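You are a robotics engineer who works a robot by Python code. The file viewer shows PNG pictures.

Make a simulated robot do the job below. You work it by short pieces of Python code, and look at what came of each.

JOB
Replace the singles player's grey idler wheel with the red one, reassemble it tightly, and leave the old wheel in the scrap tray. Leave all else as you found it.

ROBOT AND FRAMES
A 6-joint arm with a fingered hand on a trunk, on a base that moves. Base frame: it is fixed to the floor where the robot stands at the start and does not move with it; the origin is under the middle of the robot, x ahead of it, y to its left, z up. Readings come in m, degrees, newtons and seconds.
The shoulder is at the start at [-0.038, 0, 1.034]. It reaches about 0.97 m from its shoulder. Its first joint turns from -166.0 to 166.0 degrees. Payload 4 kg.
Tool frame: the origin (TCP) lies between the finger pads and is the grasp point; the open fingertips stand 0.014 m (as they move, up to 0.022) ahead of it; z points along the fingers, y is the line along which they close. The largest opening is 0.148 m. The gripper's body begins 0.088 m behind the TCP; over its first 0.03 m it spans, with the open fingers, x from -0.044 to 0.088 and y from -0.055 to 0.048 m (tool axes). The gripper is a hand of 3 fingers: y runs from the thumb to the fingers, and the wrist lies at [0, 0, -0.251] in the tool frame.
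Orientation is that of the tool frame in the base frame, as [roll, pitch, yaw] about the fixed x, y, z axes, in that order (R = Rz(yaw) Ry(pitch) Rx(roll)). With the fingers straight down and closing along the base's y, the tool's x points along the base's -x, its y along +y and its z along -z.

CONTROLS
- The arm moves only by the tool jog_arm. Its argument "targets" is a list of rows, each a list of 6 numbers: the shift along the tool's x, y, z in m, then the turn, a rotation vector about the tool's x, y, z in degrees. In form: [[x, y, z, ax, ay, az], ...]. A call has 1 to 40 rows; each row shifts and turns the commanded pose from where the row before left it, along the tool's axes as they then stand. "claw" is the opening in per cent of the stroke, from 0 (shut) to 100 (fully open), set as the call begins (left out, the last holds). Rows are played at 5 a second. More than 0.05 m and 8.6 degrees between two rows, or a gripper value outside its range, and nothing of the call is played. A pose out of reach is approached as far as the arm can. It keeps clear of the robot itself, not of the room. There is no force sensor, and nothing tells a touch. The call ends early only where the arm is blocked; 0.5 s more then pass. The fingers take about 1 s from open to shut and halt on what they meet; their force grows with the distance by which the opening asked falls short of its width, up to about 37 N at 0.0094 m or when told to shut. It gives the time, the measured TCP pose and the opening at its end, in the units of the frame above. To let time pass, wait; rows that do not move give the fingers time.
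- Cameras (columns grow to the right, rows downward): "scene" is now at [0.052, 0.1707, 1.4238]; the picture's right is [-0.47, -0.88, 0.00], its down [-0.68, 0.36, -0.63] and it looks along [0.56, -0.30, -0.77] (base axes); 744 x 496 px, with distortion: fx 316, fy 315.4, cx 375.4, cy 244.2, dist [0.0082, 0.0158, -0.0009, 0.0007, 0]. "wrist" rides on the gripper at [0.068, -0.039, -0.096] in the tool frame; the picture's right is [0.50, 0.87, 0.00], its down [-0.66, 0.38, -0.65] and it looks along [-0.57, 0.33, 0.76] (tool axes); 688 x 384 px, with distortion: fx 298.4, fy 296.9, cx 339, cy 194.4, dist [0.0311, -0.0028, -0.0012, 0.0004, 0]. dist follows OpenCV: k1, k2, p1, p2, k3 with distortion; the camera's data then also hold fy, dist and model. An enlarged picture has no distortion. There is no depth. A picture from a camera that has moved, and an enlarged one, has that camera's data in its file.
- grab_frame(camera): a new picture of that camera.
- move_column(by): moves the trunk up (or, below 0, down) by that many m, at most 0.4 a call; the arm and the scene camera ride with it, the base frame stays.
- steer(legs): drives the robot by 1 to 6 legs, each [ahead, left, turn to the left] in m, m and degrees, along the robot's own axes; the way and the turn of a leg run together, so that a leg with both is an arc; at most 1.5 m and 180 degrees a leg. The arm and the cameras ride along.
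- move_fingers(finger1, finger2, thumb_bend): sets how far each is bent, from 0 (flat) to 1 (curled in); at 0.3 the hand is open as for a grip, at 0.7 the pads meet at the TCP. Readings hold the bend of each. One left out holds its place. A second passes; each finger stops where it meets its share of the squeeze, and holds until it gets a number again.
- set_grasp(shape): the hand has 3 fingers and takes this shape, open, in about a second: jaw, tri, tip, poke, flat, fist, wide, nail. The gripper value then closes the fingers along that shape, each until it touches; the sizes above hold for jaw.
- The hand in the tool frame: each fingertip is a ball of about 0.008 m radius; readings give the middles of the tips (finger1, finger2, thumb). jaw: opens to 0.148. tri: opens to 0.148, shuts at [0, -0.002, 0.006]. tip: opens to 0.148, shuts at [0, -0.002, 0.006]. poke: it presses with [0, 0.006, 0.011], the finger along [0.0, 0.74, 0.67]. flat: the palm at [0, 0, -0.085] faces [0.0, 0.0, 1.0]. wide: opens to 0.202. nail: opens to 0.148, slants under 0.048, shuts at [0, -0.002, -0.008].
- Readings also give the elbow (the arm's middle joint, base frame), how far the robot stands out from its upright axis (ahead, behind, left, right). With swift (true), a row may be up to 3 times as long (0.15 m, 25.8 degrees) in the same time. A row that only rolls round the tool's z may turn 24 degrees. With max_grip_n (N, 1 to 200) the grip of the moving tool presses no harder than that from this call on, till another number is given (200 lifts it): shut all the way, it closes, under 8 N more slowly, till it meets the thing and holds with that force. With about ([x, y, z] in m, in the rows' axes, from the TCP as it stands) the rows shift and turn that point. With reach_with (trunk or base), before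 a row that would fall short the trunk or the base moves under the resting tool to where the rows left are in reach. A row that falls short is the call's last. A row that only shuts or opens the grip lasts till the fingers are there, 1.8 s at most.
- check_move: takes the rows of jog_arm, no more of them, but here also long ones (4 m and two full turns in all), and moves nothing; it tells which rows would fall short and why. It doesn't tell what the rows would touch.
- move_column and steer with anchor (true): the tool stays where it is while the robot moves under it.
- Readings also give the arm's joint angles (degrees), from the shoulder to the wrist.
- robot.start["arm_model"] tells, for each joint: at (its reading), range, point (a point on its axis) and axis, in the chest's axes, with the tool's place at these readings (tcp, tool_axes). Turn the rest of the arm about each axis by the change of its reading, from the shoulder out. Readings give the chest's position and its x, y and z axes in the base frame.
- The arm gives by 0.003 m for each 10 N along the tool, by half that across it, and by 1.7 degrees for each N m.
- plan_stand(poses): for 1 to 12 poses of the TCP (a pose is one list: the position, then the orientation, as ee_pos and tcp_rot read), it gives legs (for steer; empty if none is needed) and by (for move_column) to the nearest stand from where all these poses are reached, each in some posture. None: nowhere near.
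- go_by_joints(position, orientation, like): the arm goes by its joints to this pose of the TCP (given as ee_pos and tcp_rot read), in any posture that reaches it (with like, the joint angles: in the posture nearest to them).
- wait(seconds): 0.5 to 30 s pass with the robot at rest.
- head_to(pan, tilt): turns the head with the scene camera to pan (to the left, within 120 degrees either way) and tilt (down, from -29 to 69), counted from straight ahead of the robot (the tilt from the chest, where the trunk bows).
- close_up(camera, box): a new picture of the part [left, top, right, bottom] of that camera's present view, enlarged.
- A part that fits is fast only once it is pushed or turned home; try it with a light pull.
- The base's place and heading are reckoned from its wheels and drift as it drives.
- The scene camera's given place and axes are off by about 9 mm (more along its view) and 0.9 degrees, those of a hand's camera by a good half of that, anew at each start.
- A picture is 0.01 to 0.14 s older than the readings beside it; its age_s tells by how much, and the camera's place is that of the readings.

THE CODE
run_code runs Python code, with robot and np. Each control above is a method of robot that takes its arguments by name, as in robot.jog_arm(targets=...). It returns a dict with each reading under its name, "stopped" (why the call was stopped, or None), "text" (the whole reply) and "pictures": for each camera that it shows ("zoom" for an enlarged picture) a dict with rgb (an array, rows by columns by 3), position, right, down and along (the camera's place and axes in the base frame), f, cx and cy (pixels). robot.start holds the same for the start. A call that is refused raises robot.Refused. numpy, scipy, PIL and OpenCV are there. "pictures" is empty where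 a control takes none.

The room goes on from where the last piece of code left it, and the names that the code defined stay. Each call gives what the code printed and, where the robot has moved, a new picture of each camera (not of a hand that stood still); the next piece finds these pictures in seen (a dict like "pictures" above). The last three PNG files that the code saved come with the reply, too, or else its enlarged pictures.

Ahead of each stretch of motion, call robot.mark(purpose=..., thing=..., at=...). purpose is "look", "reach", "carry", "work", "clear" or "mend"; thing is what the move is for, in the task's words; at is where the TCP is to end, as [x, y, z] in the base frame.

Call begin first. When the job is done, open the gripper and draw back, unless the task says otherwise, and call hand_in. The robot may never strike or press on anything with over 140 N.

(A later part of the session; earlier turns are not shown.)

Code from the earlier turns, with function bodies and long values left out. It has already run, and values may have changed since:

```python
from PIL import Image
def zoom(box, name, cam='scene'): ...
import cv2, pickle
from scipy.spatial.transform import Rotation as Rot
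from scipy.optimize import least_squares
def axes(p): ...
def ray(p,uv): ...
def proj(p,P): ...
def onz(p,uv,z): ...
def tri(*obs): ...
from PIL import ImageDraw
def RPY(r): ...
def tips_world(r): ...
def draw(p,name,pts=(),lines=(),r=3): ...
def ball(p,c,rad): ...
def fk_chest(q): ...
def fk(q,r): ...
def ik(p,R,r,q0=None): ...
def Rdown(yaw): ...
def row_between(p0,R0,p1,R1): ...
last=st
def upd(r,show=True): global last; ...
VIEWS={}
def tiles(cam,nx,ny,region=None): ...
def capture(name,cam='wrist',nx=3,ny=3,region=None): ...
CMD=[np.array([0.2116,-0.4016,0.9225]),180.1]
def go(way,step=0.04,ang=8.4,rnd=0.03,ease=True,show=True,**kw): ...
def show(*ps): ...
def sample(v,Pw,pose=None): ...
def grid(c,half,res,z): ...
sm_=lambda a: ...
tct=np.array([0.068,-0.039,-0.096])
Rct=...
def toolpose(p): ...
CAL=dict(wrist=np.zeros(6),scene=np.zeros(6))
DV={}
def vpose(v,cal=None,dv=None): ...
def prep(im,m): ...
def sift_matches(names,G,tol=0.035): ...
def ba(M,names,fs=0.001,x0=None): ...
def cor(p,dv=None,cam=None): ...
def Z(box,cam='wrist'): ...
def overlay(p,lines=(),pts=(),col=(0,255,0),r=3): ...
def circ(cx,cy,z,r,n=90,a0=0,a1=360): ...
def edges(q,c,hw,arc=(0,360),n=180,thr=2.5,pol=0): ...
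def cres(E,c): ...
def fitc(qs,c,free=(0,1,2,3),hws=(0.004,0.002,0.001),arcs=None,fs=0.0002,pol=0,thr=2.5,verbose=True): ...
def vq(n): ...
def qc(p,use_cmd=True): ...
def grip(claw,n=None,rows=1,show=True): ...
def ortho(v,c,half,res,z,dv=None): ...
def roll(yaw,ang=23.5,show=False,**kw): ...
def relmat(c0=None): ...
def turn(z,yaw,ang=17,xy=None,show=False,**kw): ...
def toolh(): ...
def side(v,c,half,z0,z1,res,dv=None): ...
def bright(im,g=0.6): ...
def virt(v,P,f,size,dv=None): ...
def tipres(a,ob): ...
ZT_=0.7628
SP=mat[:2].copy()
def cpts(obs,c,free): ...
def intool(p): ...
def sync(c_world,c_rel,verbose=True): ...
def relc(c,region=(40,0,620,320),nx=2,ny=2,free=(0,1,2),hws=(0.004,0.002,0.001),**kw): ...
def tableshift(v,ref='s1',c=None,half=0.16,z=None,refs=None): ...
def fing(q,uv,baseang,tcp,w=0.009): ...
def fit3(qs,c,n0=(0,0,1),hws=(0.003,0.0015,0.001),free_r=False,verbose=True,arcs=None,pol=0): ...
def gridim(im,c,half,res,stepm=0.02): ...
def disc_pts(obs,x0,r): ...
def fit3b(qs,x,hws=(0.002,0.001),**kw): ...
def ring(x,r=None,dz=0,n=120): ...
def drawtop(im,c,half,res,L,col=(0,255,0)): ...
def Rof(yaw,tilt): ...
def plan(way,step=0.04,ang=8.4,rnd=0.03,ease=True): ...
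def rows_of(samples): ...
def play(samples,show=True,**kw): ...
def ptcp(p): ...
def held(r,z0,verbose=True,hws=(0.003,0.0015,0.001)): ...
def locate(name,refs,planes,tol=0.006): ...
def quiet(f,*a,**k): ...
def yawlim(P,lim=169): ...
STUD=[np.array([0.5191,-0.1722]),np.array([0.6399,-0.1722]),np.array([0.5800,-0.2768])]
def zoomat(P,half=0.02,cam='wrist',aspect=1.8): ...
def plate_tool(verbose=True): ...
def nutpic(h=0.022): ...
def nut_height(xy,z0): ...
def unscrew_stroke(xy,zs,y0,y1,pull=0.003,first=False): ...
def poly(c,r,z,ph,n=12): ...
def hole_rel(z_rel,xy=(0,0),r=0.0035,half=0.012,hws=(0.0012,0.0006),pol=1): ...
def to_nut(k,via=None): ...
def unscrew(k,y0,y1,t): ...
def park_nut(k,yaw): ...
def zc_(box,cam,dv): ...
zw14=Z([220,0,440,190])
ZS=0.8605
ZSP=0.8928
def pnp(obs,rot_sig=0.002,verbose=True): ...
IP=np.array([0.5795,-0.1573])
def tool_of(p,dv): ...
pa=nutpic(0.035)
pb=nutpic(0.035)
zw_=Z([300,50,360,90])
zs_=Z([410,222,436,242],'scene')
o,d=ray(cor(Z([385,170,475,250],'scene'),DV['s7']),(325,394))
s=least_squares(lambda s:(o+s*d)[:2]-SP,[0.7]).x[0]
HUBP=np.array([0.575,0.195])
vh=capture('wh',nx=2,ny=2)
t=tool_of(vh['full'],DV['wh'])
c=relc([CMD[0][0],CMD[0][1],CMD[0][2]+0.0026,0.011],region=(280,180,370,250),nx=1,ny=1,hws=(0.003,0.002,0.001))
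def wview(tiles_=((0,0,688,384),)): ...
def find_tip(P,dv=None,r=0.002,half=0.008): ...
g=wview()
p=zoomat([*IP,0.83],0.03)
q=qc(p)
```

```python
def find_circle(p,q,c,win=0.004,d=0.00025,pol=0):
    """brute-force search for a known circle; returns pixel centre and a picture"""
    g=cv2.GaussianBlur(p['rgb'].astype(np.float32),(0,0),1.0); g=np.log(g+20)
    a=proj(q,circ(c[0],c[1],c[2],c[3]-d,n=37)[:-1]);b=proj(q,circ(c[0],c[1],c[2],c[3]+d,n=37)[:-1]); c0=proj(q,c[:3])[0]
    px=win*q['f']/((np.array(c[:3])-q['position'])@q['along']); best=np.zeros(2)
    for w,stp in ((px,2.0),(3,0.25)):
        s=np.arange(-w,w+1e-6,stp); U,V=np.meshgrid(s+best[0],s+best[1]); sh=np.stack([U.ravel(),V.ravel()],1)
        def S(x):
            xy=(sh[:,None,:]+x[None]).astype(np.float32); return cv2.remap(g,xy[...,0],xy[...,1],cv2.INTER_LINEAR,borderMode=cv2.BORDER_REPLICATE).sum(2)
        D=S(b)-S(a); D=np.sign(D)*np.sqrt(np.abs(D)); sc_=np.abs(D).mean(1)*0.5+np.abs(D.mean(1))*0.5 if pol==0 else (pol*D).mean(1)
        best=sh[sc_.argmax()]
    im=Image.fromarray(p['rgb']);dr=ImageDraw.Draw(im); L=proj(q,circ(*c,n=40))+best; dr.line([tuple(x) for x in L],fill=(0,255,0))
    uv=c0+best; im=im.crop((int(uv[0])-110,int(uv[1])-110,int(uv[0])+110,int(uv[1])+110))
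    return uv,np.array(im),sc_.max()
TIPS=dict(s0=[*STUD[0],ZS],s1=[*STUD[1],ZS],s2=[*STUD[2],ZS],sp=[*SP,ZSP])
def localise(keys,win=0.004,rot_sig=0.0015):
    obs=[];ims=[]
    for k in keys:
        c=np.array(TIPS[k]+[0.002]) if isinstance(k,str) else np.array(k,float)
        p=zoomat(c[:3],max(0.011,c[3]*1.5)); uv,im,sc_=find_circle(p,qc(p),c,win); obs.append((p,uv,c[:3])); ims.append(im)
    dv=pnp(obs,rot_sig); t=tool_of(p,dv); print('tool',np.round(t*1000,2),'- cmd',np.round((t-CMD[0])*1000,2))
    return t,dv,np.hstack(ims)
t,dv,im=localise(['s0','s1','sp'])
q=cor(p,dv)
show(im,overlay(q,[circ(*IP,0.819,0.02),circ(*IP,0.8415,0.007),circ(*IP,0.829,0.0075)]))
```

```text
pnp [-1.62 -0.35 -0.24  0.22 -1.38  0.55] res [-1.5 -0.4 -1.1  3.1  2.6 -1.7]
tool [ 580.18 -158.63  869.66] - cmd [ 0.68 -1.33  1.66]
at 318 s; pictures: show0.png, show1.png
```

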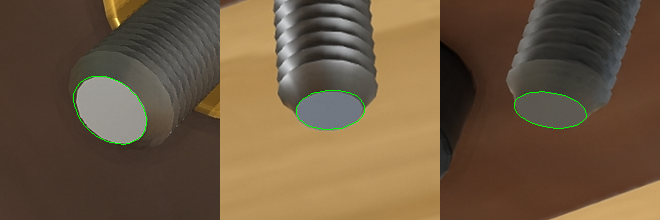

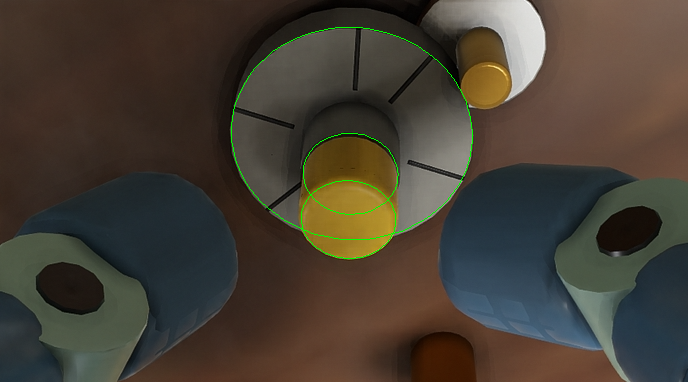

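```python
CMD[0]=t.copy()
go([(*IP,0.8412,120)],step=0.008)
t,dv,im=localise(['s0','s1'])
robot.mark(purpose='work',thing='clip',at=[float(IP[0]),float(IP[1]),0.86])
grip(0,30); pa=nutpic(0.025); sa=Z([380,205,480,290],'scene')
go([(*IP,0.8485,120)],step=0.0015,ease=False)
pb=nutpic(0.025); t,dv,im=localise(['s0','s1'],win=0.006)
show(np.vstack([pa['rgb'],pb['rgb']]),np.hstack([sa['rgb'],Z([380,205,480,290],'scene')['rgb']]))
```

```text
t 319.2 stop None pos [0.5804, -0.1559, 0.8413] rot [-180.0, 0.1, 119.8] w 0.0303 bend [0.62, 0.61, 0.62] q [17.2, 29.8, 0.0, 92.6, 4.2, 47.5, -49.5] chest [0.0226, -0.0013, 1.04]
   err mm [0.9 1.4 0.1] rot err [-0.09 -0.05 -0.2 ]
pnp [-0.88  1.55  2.29 -0.01 -9.2  -9.89] res [ 1.4 -1.7 -2.7  3.2]
tool [ 579.89 -156.34  844.48] - cmd [0.39 0.96 3.28]
t 320.5 stop None pos [0.58, -0.1562, 0.84] rot [-180.0, 0.1, 119.8] w 0.0084 bend [0.68, 0.68, 0.68] q [17.2, 29.8, 0.0, 92.7, 4.2, 47.4, -49.5] chest [0.0224, -0.0014, 1.04]
   tips [[0.0095, 0.0062, 0.0049], [-0.0098, 0.0061, 0.0063], [-0.0007, -0.0121, 0.0059]] err mm [ 0.5  1.1 -1.2]
t 321.9 stop None pos [0.5793, -0.1553, 0.8476] rot [-180.0, 0.2, 119.8] w 0.0084 bend [0.69, 0.69, 0.68] q [17.1, 29.0, 0.0, 92.6, 4.1, 48.2, -49.4] chest [0.0224, -0.0012, 1.04]
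   err mm [-0.2  2.  -0.9] rot err [-0.17 -0.1  -0.2 ]
pnp [ -0.08   1.88   2.4   -0.   -13.82 -15.97] res [ 2.4 -2.8 -4.5  5.2]
tool [ 579.85 -154.7   852.24] - cmd [0.35 2.6  3.74]
at 322 s; pictures: scene, wrist, show0.png, show1.png
```

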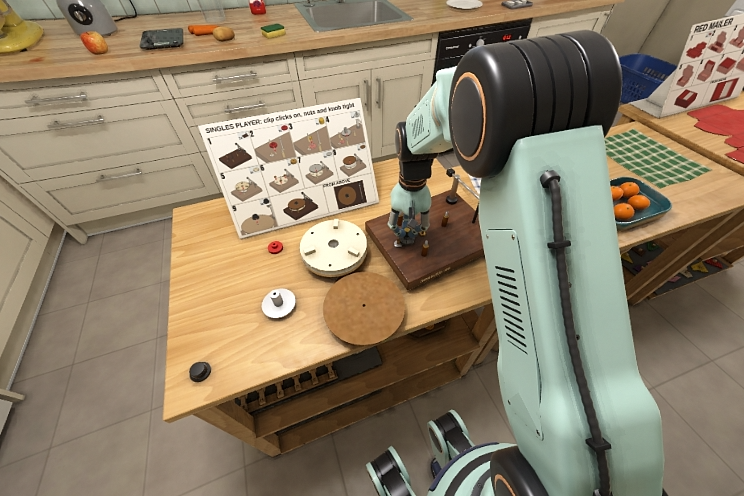

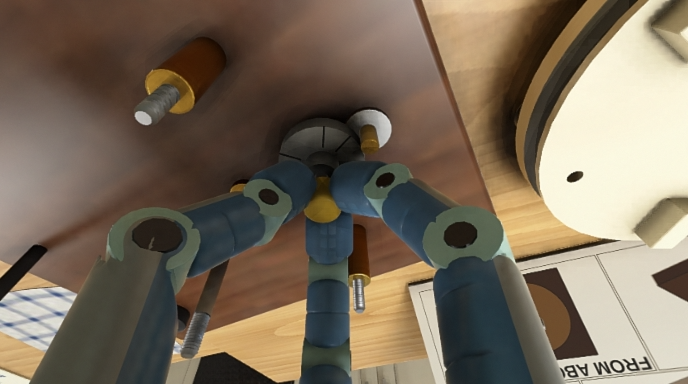

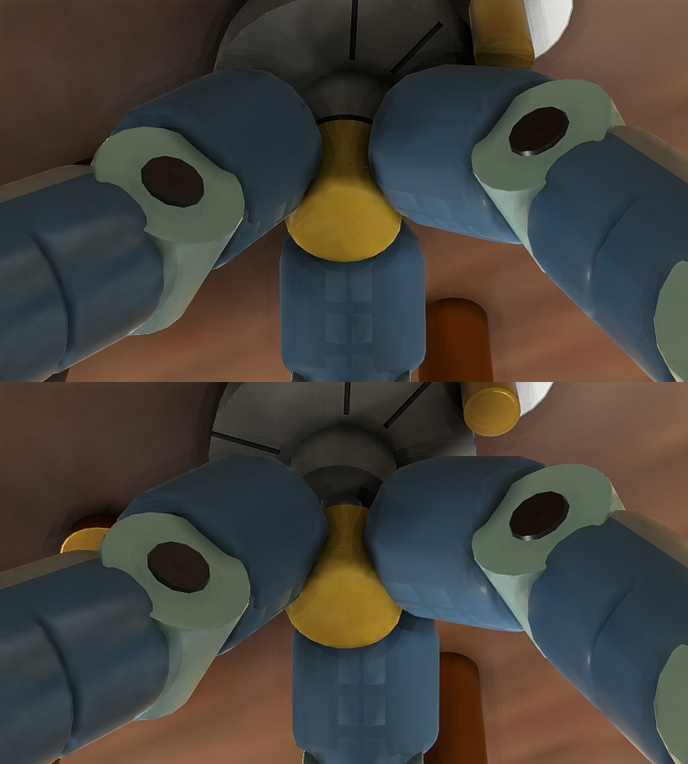

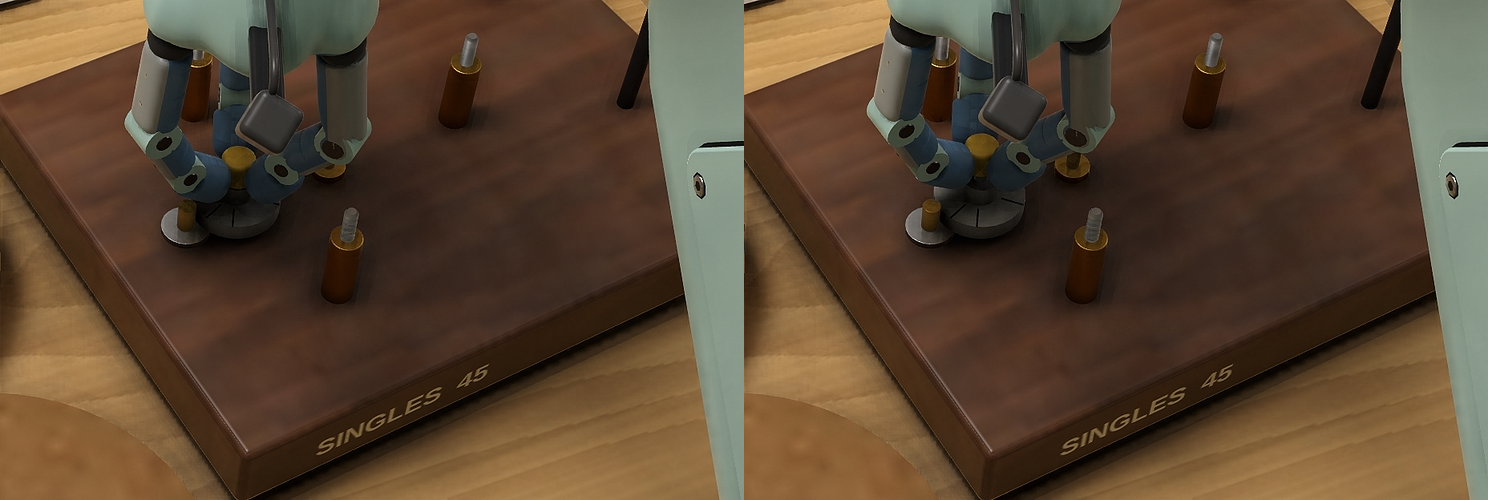

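```python
CLIPP=np.array([0.506,-0.255]); ZB=0.807
robot.mark(purpose='carry',thing='clip',at=[0.506,-0.255,0.821])
go([(*IP,0.875,120)],step=0.008,ease=False,show=False,max_grip_n=12)
vclip=capture('wclip',nx=2,ny=2); ppost=zoomat([*IP,0.828],0.022); spost=zoomat([*IP,0.828],0.03,'scene'); tpost,dvpost,im=localise(['s0','s1','sp'])
go([(IP[0]-0.003,IP[1],0.92,120),(*CLIPP,0.915,120),(*CLIPP,0.832,120)],step=0.03,rnd=0.02)
pc=nutpic(0.025)
show(ppost,spost,pc)
```

```text
pnp [ -2.12   0.57   0.66   5.31 -19.46  -2.54] res [ -6.6  -1.3  -2.6  22.2  10.  -14.4]
tool [ 578.77 -156.07  876.44] - cmd [-0.73  1.23  1.44]
t 325.5 stop None pos [0.5077, -0.2531, 0.8297] rot [-180.0, 0.2, 119.8] w 0.0074 bend [0.68, 0.68, 0.68] q [30.1, 28.1, 0.0, 100.0, 7.8, 43.0, -65.2] chest [0.0225, -0.0013, 1.04]
   err mm [ 1.7  1.9 -2.3] rot err [-0.17 -0.1  -0.2 ]
at 326 s; pictures: scene, wrist, show0.png, show1.png, show2.png
```

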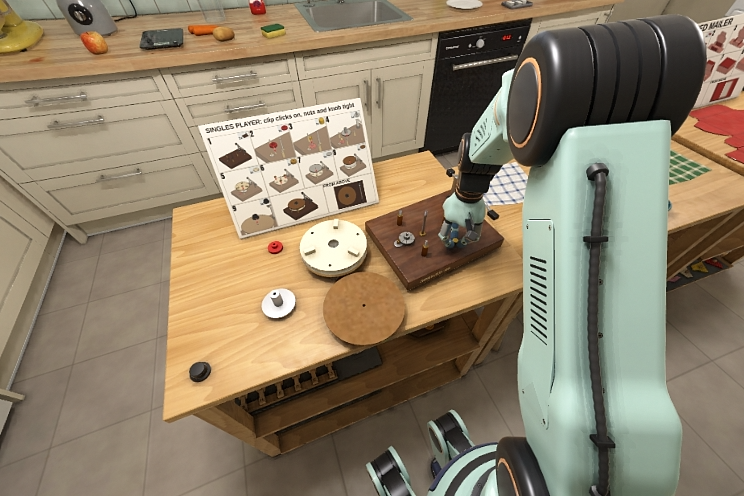

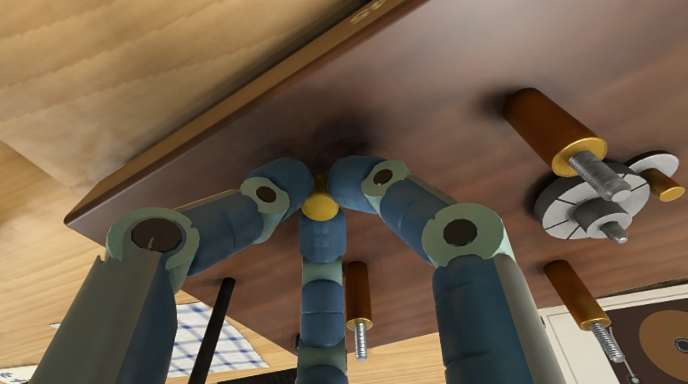

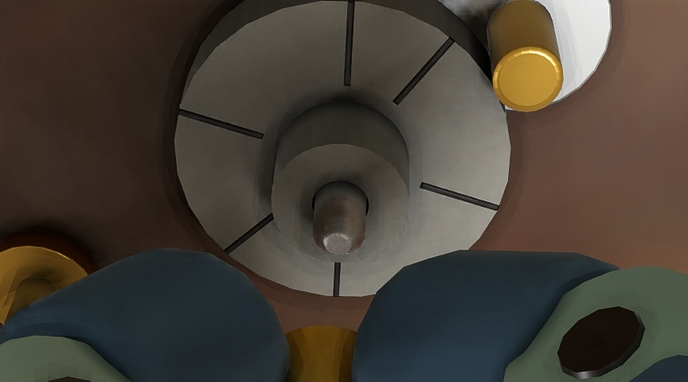

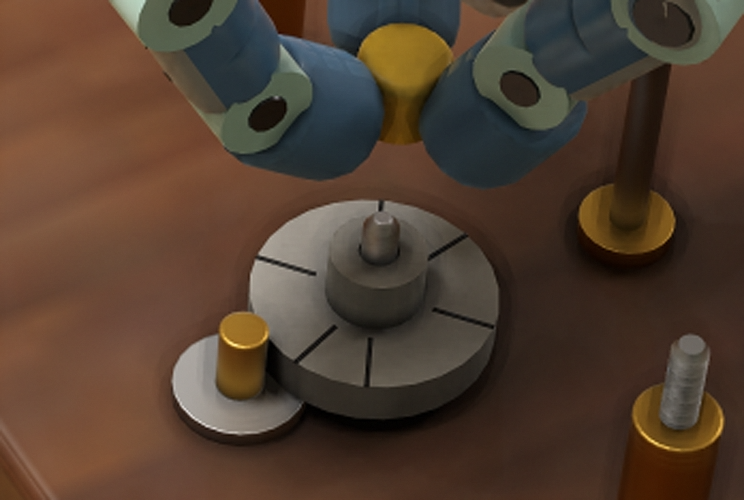

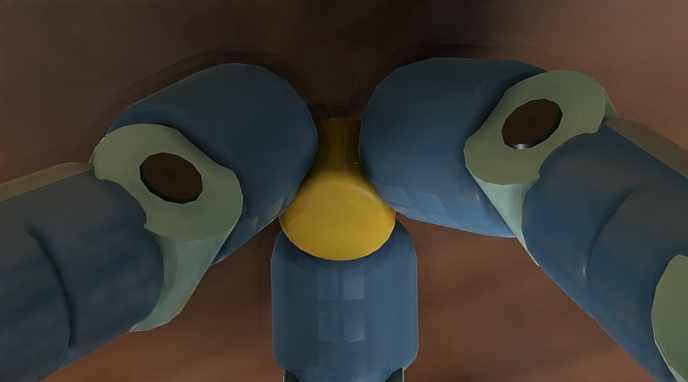

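```python
im0=im
t,dv,im=localise(['s0','s2',[*IP,0.819,0.0201]],win=0.004)
show(im0,im)
```

```text
pnp [ -1.54   0.57   1.5  -17.09  -0.89   9.22] res [-0.4 -1.   3.1  4.9 -2.2 -2.7]
tool [ 505.81 -254.8   834.78] - cmd [-0.19  0.2   2.78]
at 326 s; pictures: show0.png, show1.png
```

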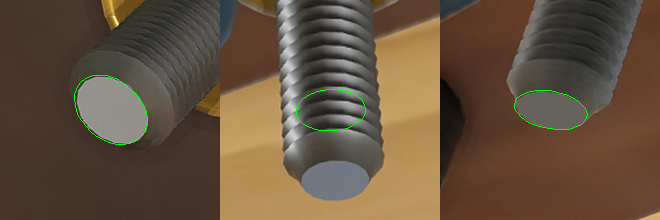

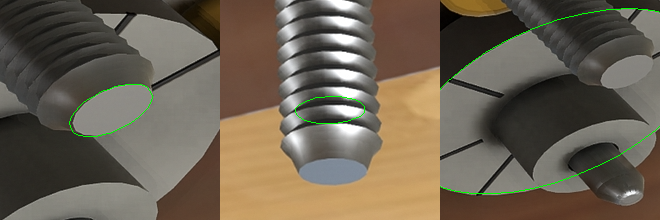

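```python
def find_circle(p,q,c,win=0.004,d=0.00025,pol=0,flat=None):
    flat=(c[3]<0.0025) if flat is None else flat
    g=cv2.GaussianBlur(p['rgb'].astype(np.float32),(0,0),1.0); g=np.log(g+20)
    a=proj(q,circ(c[0],c[1],c[2],c[3]-d,n=37)[:-1]);b=proj(q,circ(c[0],c[1],c[2],c[3]+d,n=37)[:-1]); c0=proj(q,c[:3])[0]
    inn=np.vstack([proj(q,circ(c[0],c[1],c[2],(c[3]-d)*f,n=n)[:-1]) for f,n in((0.25,6),(0.5,11),(0.75,17),(0.95,25))])
    px=win*q['f']/((np.array(c[:3])-q['position'])@q['along']); best=np.zeros(2)
    for w,stp in ((px,2.0),(3,0.25)):
        s=np.arange(-w,w+1e-6,stp); U,V=np.meshgrid(s+best[0],s+best[1]); sh=np.stack([U.ravel(),V.ravel()],1)
        def S(x):
            xy=(sh[:,None,:]+x[None]).astype(np.float32); return cv2.remap(g,xy[...,0],xy[...,1],cv2.INTER_LINEAR,borderMode=cv2.BORDER_REPLICATE)
        Dv=S(b)-S(a); D=Dv.sum(2)
        sc_=np.sqrt(np.minimum(np.linalg.norm(Dv,axis=2),0.5)).mean(1) if pol==0 else (pol*np.sign(D)*np.sqrt(np.abs(D))).mean(1)
        if flat: sc_=sc_-np.sqrt(S(inn).std(1).mean(1))*1.5
        best=sh[sc_.argmax()]
    im=Image.fromarray(p['rgb']);dr=ImageDraw.Draw(im); L=proj(q,circ(*c,n=40))+best; dr.line([tuple(x) for x in L],fill=(0,255,0))
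    uv=c0+best; im=im.crop((int(uv[0])-110,int(uv[1])-110,int(uv[0])+110,int(uv[1])+110))
    return uv,np.array(im),sc_.max()
t,dv,im=localise(['s0','s2',[*IP,0.819,0.0201]],win=0.004)
show(im)
```

```text
pnp [-0.    1.44  0.13 -2.65  3.81 -2.55] res [ 1.   0.5  0.1 -0.1 -1.9 -0.9]
tool [ 506.4  -253.5   832.42] - cmd [0.4  1.5  0.42]
at 326 s; pictures: show0.png
```

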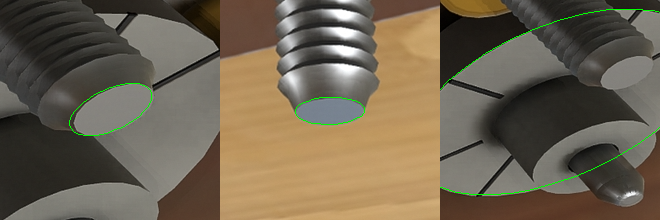

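```python
go([(*CLIPP,0.8203,120)],step=0.004,show=False)
robot.mark(purpose='clear',thing='clip',at=[0.506,-0.255,0.90])
grip(19); pclip=nutpic(0.025); CLIPPARK=(CMD[0].copy(),CMD[1])
robot.mark(purpose='reach',thing='grey idler wheel',at=[float(IP[0]),float(IP[1]),0.8325])
go([(*CLIPP,0.845,120)],step=0.012,ease=False,show=False)
go([(CLIPP[0],CLIPP[1]+0.003,0.918,122),(IP[0]-0.002,IP[1]+0.002,0.918,158),(*IP,0.862,158)],step=0.03,rnd=0.02)
t,dv,im=localise(['s0','s1',[*IP,0.819,0.0201]])
show(pclip,im,zoomat([*CLIPP,0.815],0.03,'scene'))
```

```text
t 328.0 stop None pos [0.5072, -0.2532, 0.8197] rot [-180.0, 0.2, 119.8] w 0.0277 bend [0.68, 0.68, 0.62] q [30.1, 29.2, 0.0, 100.2, 8.0, 41.6, -65.4] chest [0.0226, -0.0013, 1.04]
   tips [[0.0119, 0.0071, 0.0024], [-0.0127, 0.0073, 0.0025], [0.0008, -0.0173, 0.0044]] err mm [ 1.2  1.8 -0.6]
t 332.0 stop None pos [0.5794, -0.1555, 0.8608] rot [-179.8, 0.0, 157.9] w 0.0282 bend [0.62, 0.63, 0.63] q [17.2, 27.9, 0.0, 92.0, 3.8, 50.0, -87.1] chest [0.0225, -0.0012, 1.04]
   err mm [-0.1  1.8 -1.2] rot err [-0.19  0.08 -0.1 ]
pnp [ 0.08  1.01  0.45  0.59  1.64 -1.08] res [-0.1  1.  -1.4  1.2  1.5 -3. ]
tool [ 580.13 -156.53  862.51] - cmd [0.63 0.77 0.51]
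at 332 s; pictures: scene, wrist, show0.png, show1.png, show2.png
```

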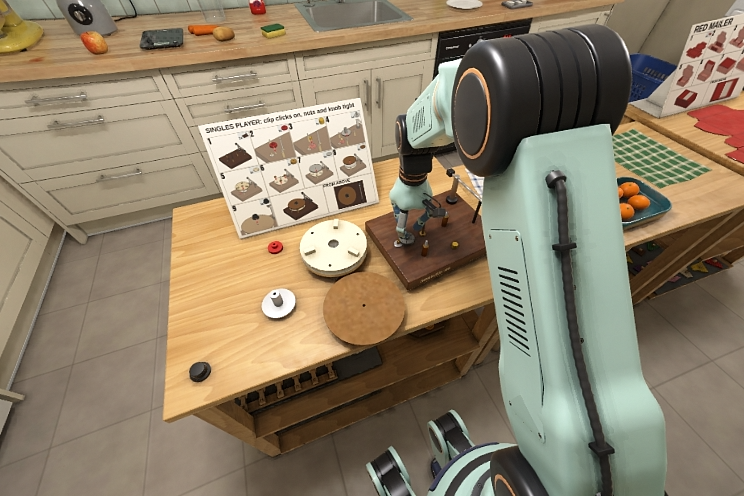

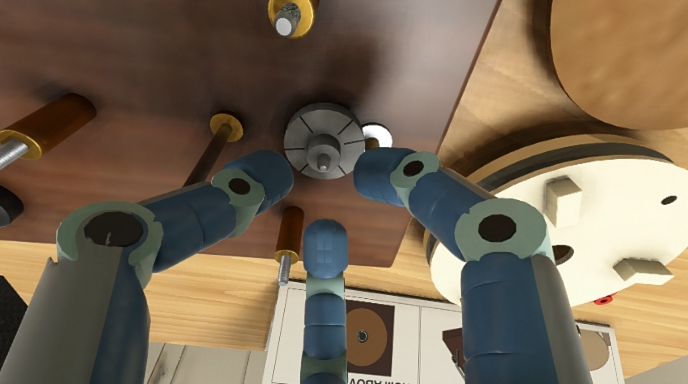

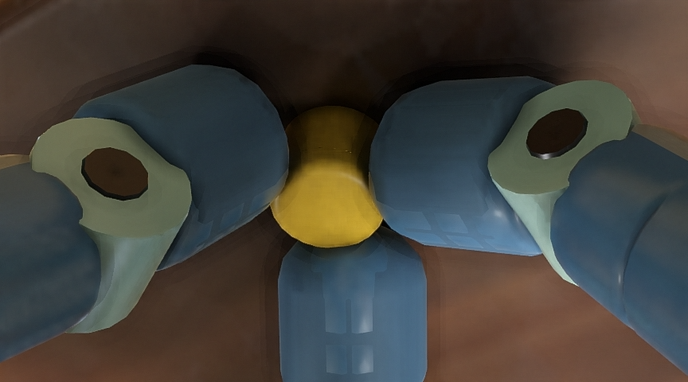

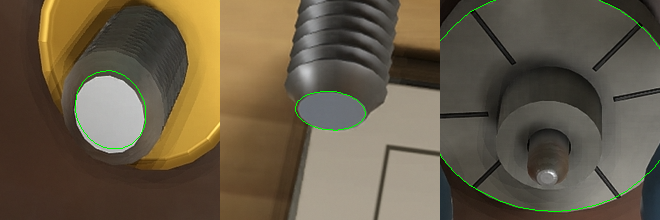

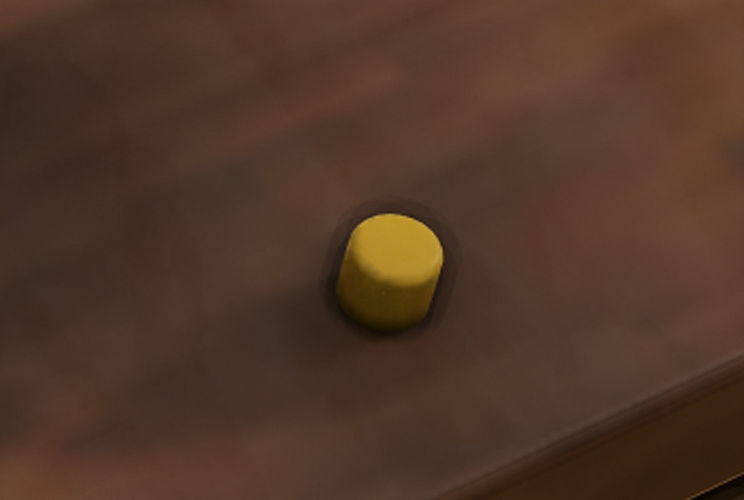

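```python
CMD[0]=t.copy()
go([(*IP,0.8330,158)],step=0.008); print(last['fingertips'])
t,dv,im=localise(['s0','s1']); pa=nutpic(0.03)
robot.mark(purpose='carry',thing='grey idler wheel',at=[0.68,0.235,0.785])
grip(0,8); pb=nutpic(0.03)
go([(*IP,0.872,158)],step=0.006)
pc=nutpic(0.03)
show(np.vstack([np.hstack([pa['rgb'],pb['rgb']]),np.hstack([pc['rgb'],zoomat([*IP,0.82],0.03)['rgb']])]),zoomat([*IP,0.835],0.04,'scene'),im)
```

```text
t 333.5 stop None pos [0.5799, -0.1557, 0.8316] rot [-179.8, 0.0, 157.9] w 0.0282 bend [0.62, 0.63, 0.63] q [17.1, 30.5, 0.0, 92.9, 4.0, 46.6, -87.3] chest [0.0225, -0.0012, 1.04]
   err mm [ 0.4  1.6 -1.4] rot err [-0.19  0.08 -0.1 ]
[[0.0189, 0.0114, 0.006], [-0.0184, 0.0104, 0.0061], [-0.0001, -0.0224, 0.0058]]
pnp [-0.52  0.35 -0.31  0.01 -0.39 -2.1 ] res [ 0.3 -0.  -0.6  0. ]
tool [ 579.31 -157.23  833.62] - cmd [-0.19  0.07  0.62]
t 335.0 stop None pos [0.5796, -0.1559, 0.8313] rot [-179.8, 0.0, 157.8] w 0.0111 bend [0.68, 0.67, 0.67] q [17.1, 30.5, 0.0, 92.9, 4.0, 46.5, -87.3] chest [0.0225, -0.0012, 1.04]
   tips [[0.0108, 0.0067, 0.0063], [-0.0128, 0.0074, 0.0048], [-0.0003, -0.0127, 0.0051]] err mm [ 0.1  1.4 -1.7]
t 337.1 stop None pos [0.5802, -0.1564, 0.8713] rot [-179.8, 0.0, 157.8] w 0.0123 bend [0.68, 0.67, 0.67] q [17.3, 27.1, 0.0, 91.7, 3.8, 51.1, -87.1] chest [0.0225, -0.0012, 1.04]
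   err mm [ 0.7  0.9 -0.7] rot err [-0.19  0.08 -0.2 ]
at 337 s; pictures: scene, wrist, show0.png, show1.png, show2.png
```

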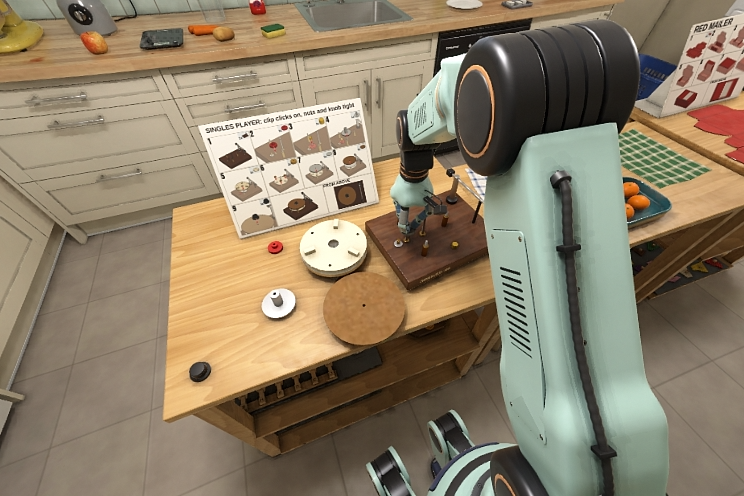

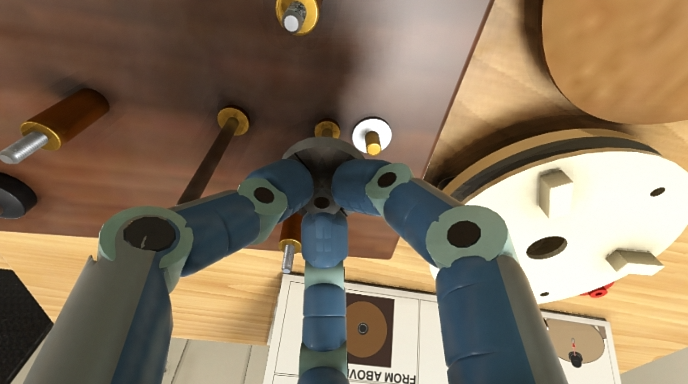

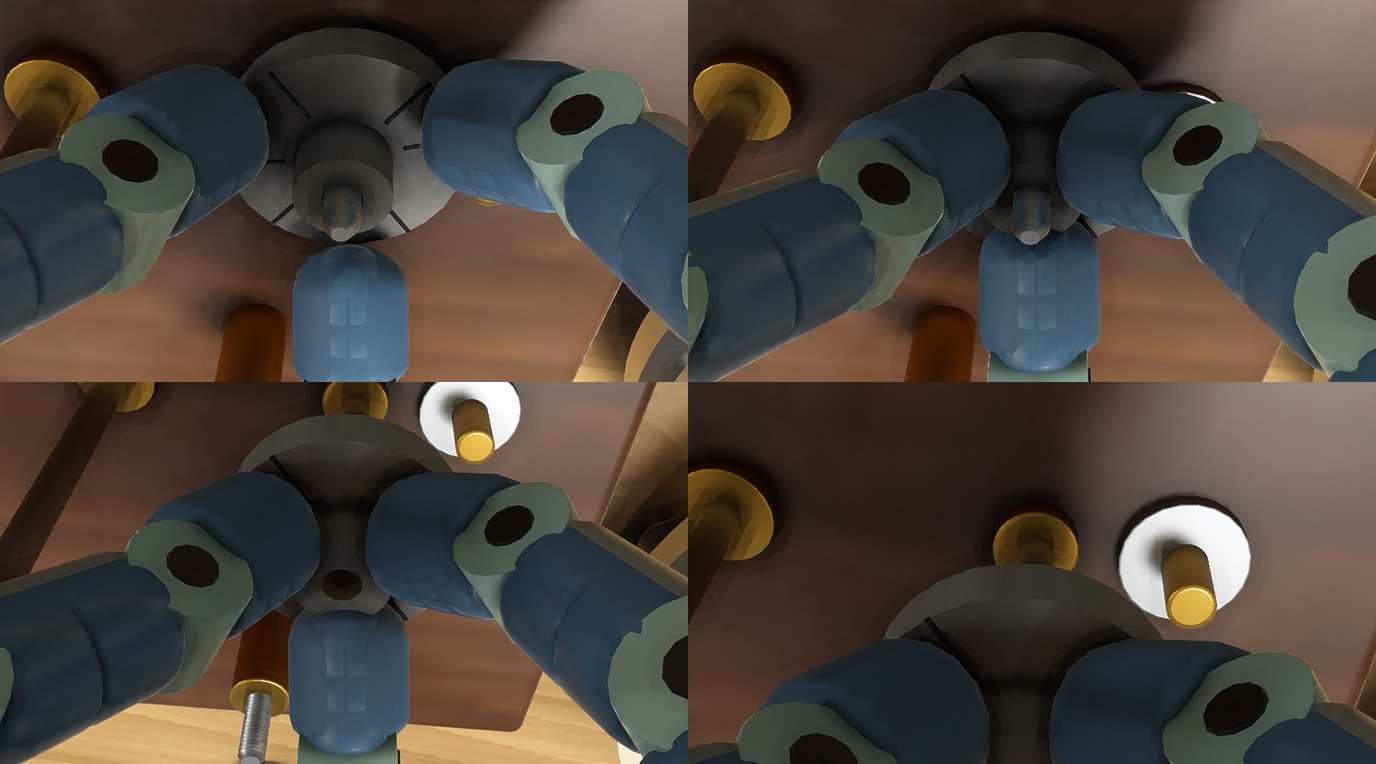

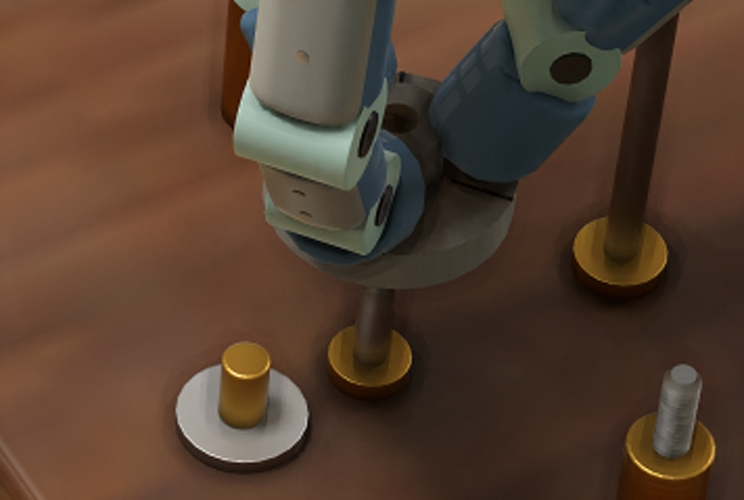

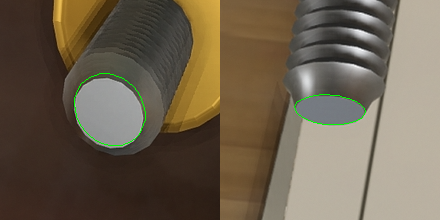

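```python
REF_IDL=dict(pic=pc,cmd=CMD[0].copy()); tref,dvref,im=localise(['s0','s2',[0.5793,-0.1328,0.8233,0.0036]]); REF_IDL['t']=tref; REF_IDL['scene']=zoomat([*IP,0.835],0.04,'scene'); REF_IDL['w']=Z([270,105,400,225])
qs1=cor(VIEWS['s1']['full'],DV['s1']); X0=onz(qs1,(275.5,245),ZT_+0.018); print(X0)
RED=fitc(vq('s1'),[X0[0],X0[1],ZT_+0.008,0.0201],free=(0,1),hws=(0.004,0.002,0.001))
OLD=np.array([0.675,0.232])
way=[(IP[0],IP[1]+0.005,0.915,158),(0.66,0.18,0.90,158),(*OLD,0.86,158),(*OLD,0.797,158)]
print(ik(np.array([*RED[:2],0.785]),Rdown(158),last,[-10,60,0,40,0,60,-60]))
go(way,step=0.04,rnd=0.03)
vo=capture('wo',nx=2,ny=2); locate('wo',['s1','w7','w8','wh'],[((0.68,0.25),(0.13,0.18),ZT_)],tol=0.008)
t=tool_of(vo['full'],DV['wo']); print((t-CMD[0])*1000,ptcp(vo['full']))
show(im)
```

```text
pnp [-1.2  -1.64 -0.89 -0.18 -0.81  1.85] res [-0.  -0.7  0.3  0.5 -0.4  0.5]
tool [ 579.23 -157.56  871.23] - cmd [-0.27 -0.26 -0.77]
[0.748  0.1481 0.7808]
circle [746.48 151.04 770.8   20.1 ] n 138 med 0.121 inl 0.72
(array([-12.4432,  63.2998,   0.    ,  33.8308,  -2.3786,  72.5191, -54.915 ]), np.float64(9.946787563818849e-08))
t 340.5 stop None pos [0.6744, 0.233, 0.795] rot [-179.8, 0.0, 157.8] w 0.012 bend [0.68, 0.67, 0.67] q [-20.9, 50.9, 0.0, 58.8, -4.5, 60.7, -44.9] chest [0.0226, -0.0012, 1.04]
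   err mm [-0.6  1.  -2. ] rot err [-0.19  0.08 -0.2 ]
wo n 326 dv [-0.72 -2.63  1.2   1.29 -0.44  0.42] med 0.61011425864127
[-1.9048 -1.3109  0.023 ] (array([-1.22,  1.18, -1.22]), array([-0.27,  0.13, -0.18]))
at 340 s; pictures: scene, wrist, show0.png
```

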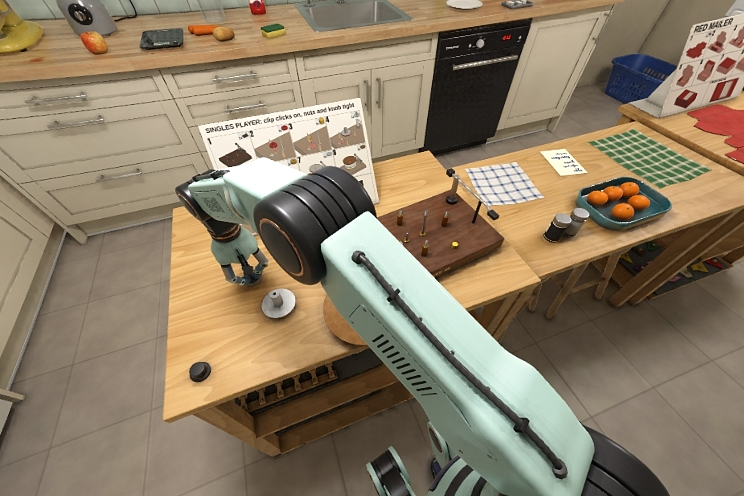

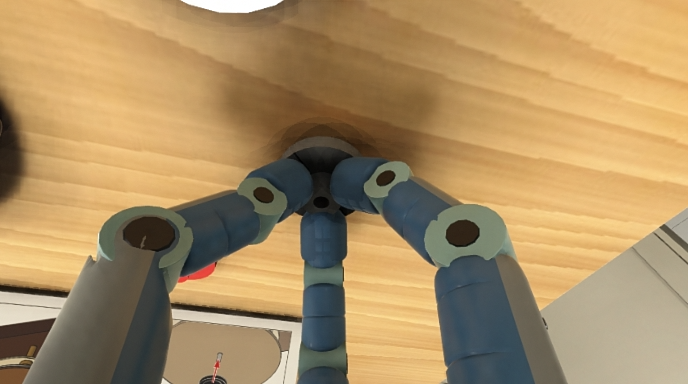

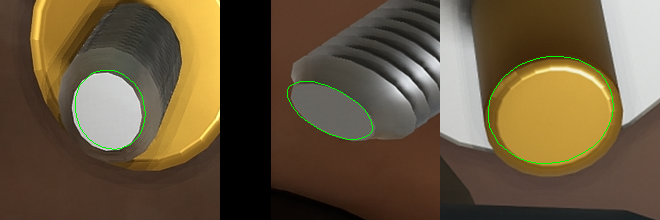

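```python
go([(*OLD,0.7860,158)],step=0.004,show=False)
robot.mark(purpose='clear',thing='grey idler wheel',at=[0.675,0.232,0.82])
grip(20); pold=nutpic(0.03)
def wheel_rel(zdisc,xy=(0,0),half=0.032,free=(0,1,2),show_=True):
    """rim and boss of an idler wheel, relative to the TCP"""
    p=zoomat(CMD[0]+[xy[0],xy[1],zdisc+0.004],half); q=intool(p)
    c=fitc([q],[xy[0],xy[1],zdisc,0.0201],free=(0,1),hws=(0.004,0.002),verbose=False)
    c=fitc([q],c,free=free,hws=(0.001,0.0006))
    return c,overlay(q,[circ(*c),circ(c[0],c[1],c[2]+0.010,0.0075),circ(c[0],c[1],c[2]+0.010,0.003),circ(c[0],c[1],c[2]-0.008,0.0201,a0=CMD[1]-40,a1=CMD[1]+100)])
co,imo=wheel_rel(-0.0145); OLDPARK=(CMD[0].copy(),CMD[1],co.copy(),np.array(last['ee_pos']))
robot.mark(purpose='reach',thing='red idler wheel',at=[float(RED[0]),float(RED[1]),0.785])
go([(*OLD,0.815,158),(RED[0],RED[1],0.818,158),(RED[0],RED[1],0.805,158)],step=0.022,rnd=0.012)
cr,imr=wheel_rel(ZT_+0.008-CMD[0][2])
show(imo,imr)
```

```text
t 342.7 stop None pos [0.6747, 0.2325, 0.7843] rot [-179.8, 0.0, 157.8] w 0.031 bend [0.62, 0.62, 0.61] q [-20.8, 51.7, 0.0, 58.9, -4.5, 59.7, -45.0] chest [0.0225, -0.0012, 1.04]
   tips [[0.0198, 0.0112, 0.0056], [-0.0195, 0.0112, 0.0045], [0.0007, -0.0233, 0.0054]] err mm [-0.3  0.5 -1.7]
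circle [  1.18  -1.31 -15.39  20.1 ] n 98 med 0.044 inl 0.92
t 344.8 stop None pos [0.7462, 0.1521, 0.804] rot [-179.8, -0.1, 157.8] w 0.0304 bend [0.62, 0.62, 0.62] q [-12.5, 61.8, 0.0, 33.8, -2.5, 74.2, -54.7] chest [0.0225, -0.0012, 1.04]
   err mm [-0.3  1.1 -1. ] rot err [-0.15  0.17 -0.2 ]
circle [  3.13   2.77 -32.95  20.1 ] n 96 med 0.219 inl 0.68
at 345 s; pictures: scene, wrist, show0.png, show1.png
```

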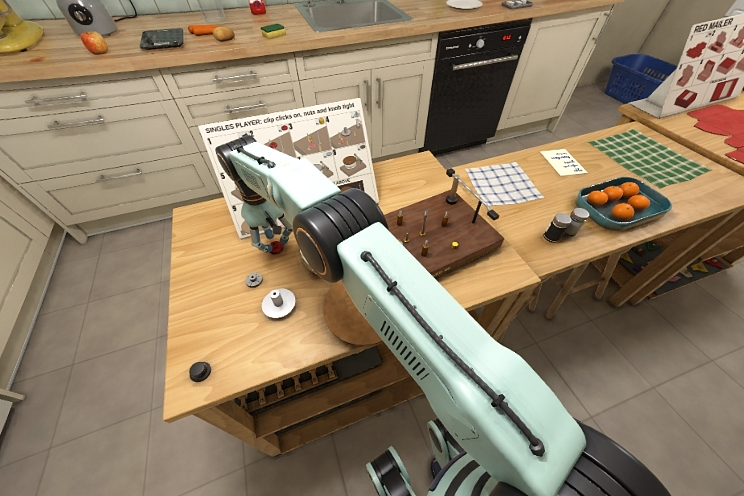

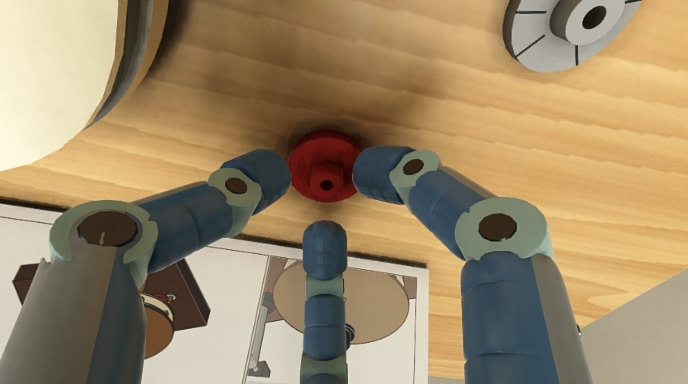

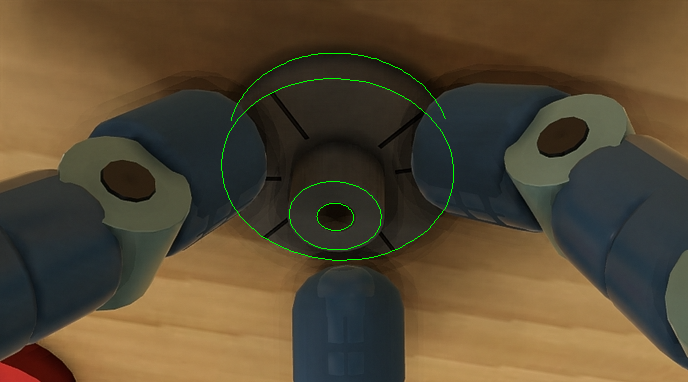

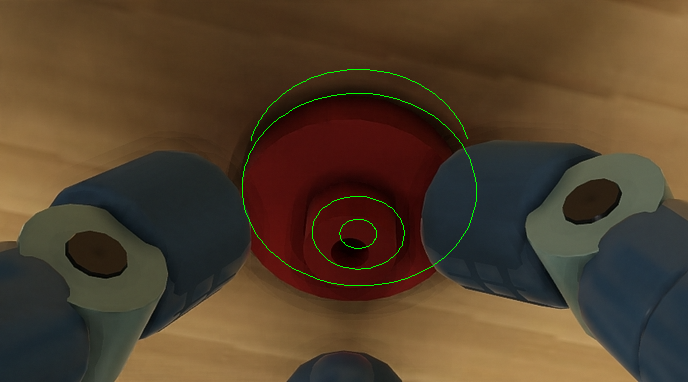

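```python
def fitmulti(qs,parts,x0,free=(0,1,2),hws=(0.0012,0.0007,0.0005),thr=1.0,verbose=True):
    """coaxial circles (dz, r, arc) of one part; x = x,y,z,tilt x,tilt y"""
    x=np.array(x0,float); free=list(free)
    for hw in hws:
        Rr=Rot.from_rotvec([x[3],x[4],0]).as_matrix(); D=[]
        for q in qs:
            qq=dict(q); qq['position']=Rr.T@(q['position']-x[:3])
            for k in('right','down','along'): qq[k]=Rr.T@q[k]
            az=np.degrees(np.arctan2(qq['position'][1],qq['position'][0]))
            for dz,r,arc in parts:
                E=edges(qq,[0,0,dz,r],hw,(az+arc[0],az+arc[1]),n=int(60*(arc[1]-arc[0])/180),thr=thr)
                if len(E): D.append((np.hstack([E[:,:3]@Rr.T+x[:3],E[:,3:]@Rr.T]),dz,r))
        def f(y):
            xx=x.copy();xx[free]=y;Rr=Rot.from_rotvec([xx[3],xx[4],0]).as_matrix()
            return np.r_[np.concatenate([cres(np.hstack([(E[:,:3]-xx[:3])@Rr,E[:,3:]@Rr]),np.array([0,0,dz,r])) for E,dz,r in D]),xx[3:5]*0.002]
        s=least_squares(f,x[free],loss='cauchy',f_scale=0.00012,x_scale=np.array([1e-3]*3+[1e-2]*2)[free]); x[free]=s.x
    if verbose: print('part',np.round(x[:3]*1000,2),'tilt',np.round(np.degrees(x[3:5]),2),'n',len(s.fun),'med',round(np.median(np.abs(s.fun))*1000,3))
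    return x
def drawpart(q,parts,x,g=0.55):
    Rr=Rot.from_rotvec([x[3],x[4],0]).as_matrix(); az=np.degrees(np.arctan2(*(q['position']-x[:3])[1::-1])); qq=dict(q); qq['rgb']=bright(q['rgb'],g)
    return overlay(qq,[x[:3]+circ(0,0,dz,r,a0=az+a[0],a1=az+a[1])@Rr.T for dz,r,a in parts])
WHEEL=[(0,0.0201,(-180,180)),(-0.008,0.0201,(-60,60)),(0.010,0.0075,(-180,180)),(0.010,0.003,(-180,180))]
p=zoomat(CMD[0]+[0,0,ZT_+0.012-CMD[0][2]],0.032); q=intool(p); h=onz(q,(349,250),-0.0235); print(h)
q2=dict(q); q2['rgb']=bright(q['rgb'],0.55)
xr=fitmulti([q2],WHEEL,[h[0],h[1],-0.0335,0,0])
show(drawpart(q,WHEEL,xr))
```

```text
[ 0.0071  0.0016 -0.0235]
part [  9.01   1.89 -34.91] tilt [0. 0.] n 326 med 0.144
at 345 s; pictures: show0.png
```

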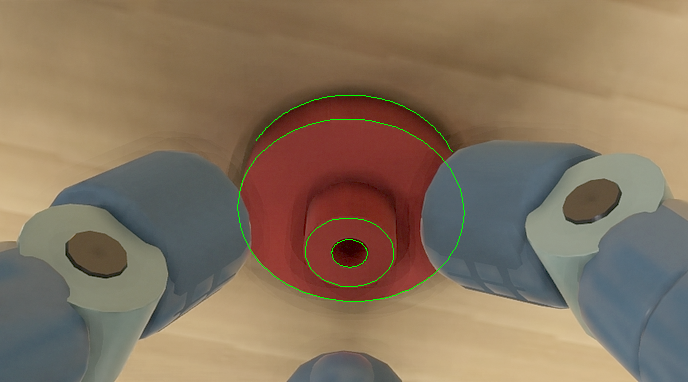

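```python
def meas_wheel(x0,free=(0,1,2),half=0.03,hws=(0.0015,0.0008,0.0005)):
    p=zoomat(CMD[0]+np.array(x0[:3])+[0,0,0.004],half); q=intool(p); q2=dict(q); q2['rgb']=bright(q['rgb'],0.55)
    x=fitmulti([q2],WHEEL,x0,free=free,hws=hws); return x,drawpart(q,WHEEL,x)
tg=CMD[0]+xr[:3]+[0,0,0.0142]
go([(tg[0],tg[1],tg[2]+0.012,158),(*tg,158)],step=0.007,rnd=0.004)
x1,im1=meas_wheel([0,0,-0.0142,0,0]); print(last['fingertips'])
show(im1)
```

```text
t 346.3 stop None pos [0.7551, 0.1535, 0.7819] rot [-179.8, 0.0, 157.8] w 0.0304 bend [0.62, 0.62, 0.62] q [-12.5, 67.9, 0.0, 24.7, -2.5, 77.2, -54.9] chest [0.0225, -0.0012, 1.04]
   err mm [-0.4  0.6 -2.4] rot err [-0.19  0.08 -0.2 ]
part [ -0.02  -0.37 -12.88] tilt [0. 0.] n 315 med 0.147
[[0.0198, 0.0112, 0.0056], [-0.0195, 0.0112, 0.0045], [0.0007, -0.0233, 0.0054]]
at 346 s; pictures: scene, wrist, show0.png
```

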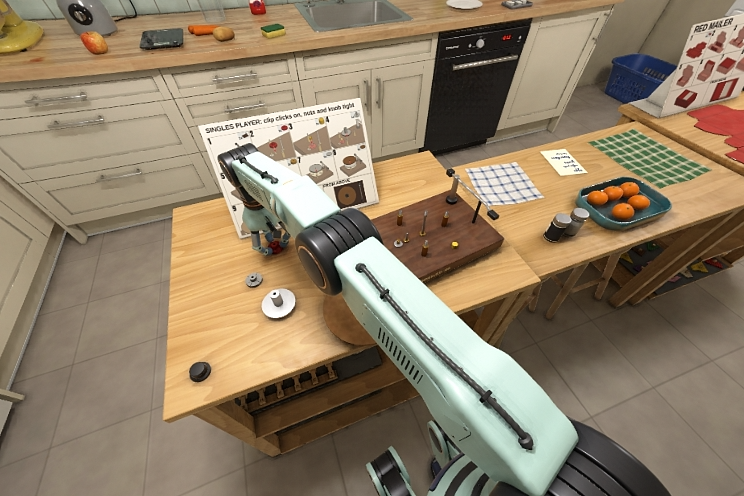

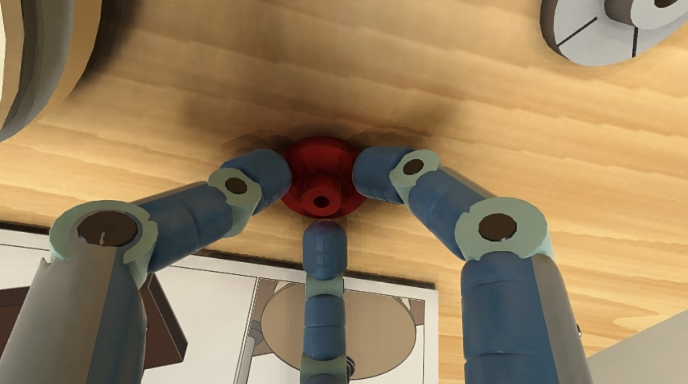

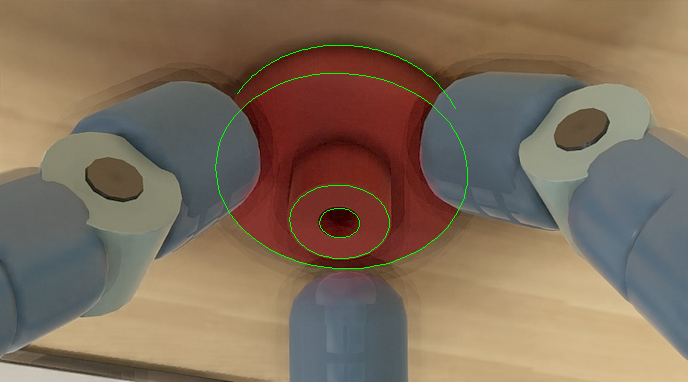

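```python
go([(CMD[0][0],CMD[0][1],CMD[0][2]+0.0013,158)],show=False)
grip(0,8)
x2,im2=meas_wheel([0,0,-0.0142,0,0])
robot.mark(purpose='carry',thing='red idler wheel',at=[float(IP[0]),float(IP[1]),0.8335])
go([(CMD[0][0]-0.003,CMD[0][1],CMD[0][2]+0.02,158)],step=0.01,ease=False,show=False)
x3,im3=meas_wheel(x2)
show(np.vstack([im2,im3]))
```

```text
t 348.2 stop None pos [0.7558, 0.1541, 0.7838] rot [-179.8, 0.0, 157.8] w 0.0116 bend [0.68, 0.67, 0.67] q [-12.5, 67.7, 0.0, 24.8, -2.5, 77.3, -54.9] chest [0.0225, -0.0012, 1.04]
   tips [[0.0113, 0.006, 0.006], [-0.0118, 0.0076, 0.0054], [-0.0006, -0.0138, 0.0061]] err mm [ 0.3  1.2 -1.8]
part [  0.46  -0.63 -13.85] tilt [0. 0.] n 300 med 0.145
part [  0.79  -0.92 -13.44] tilt [0. 0.] n 289 med 0.146
at 349 s; pictures: scene, wrist, show0.png
```

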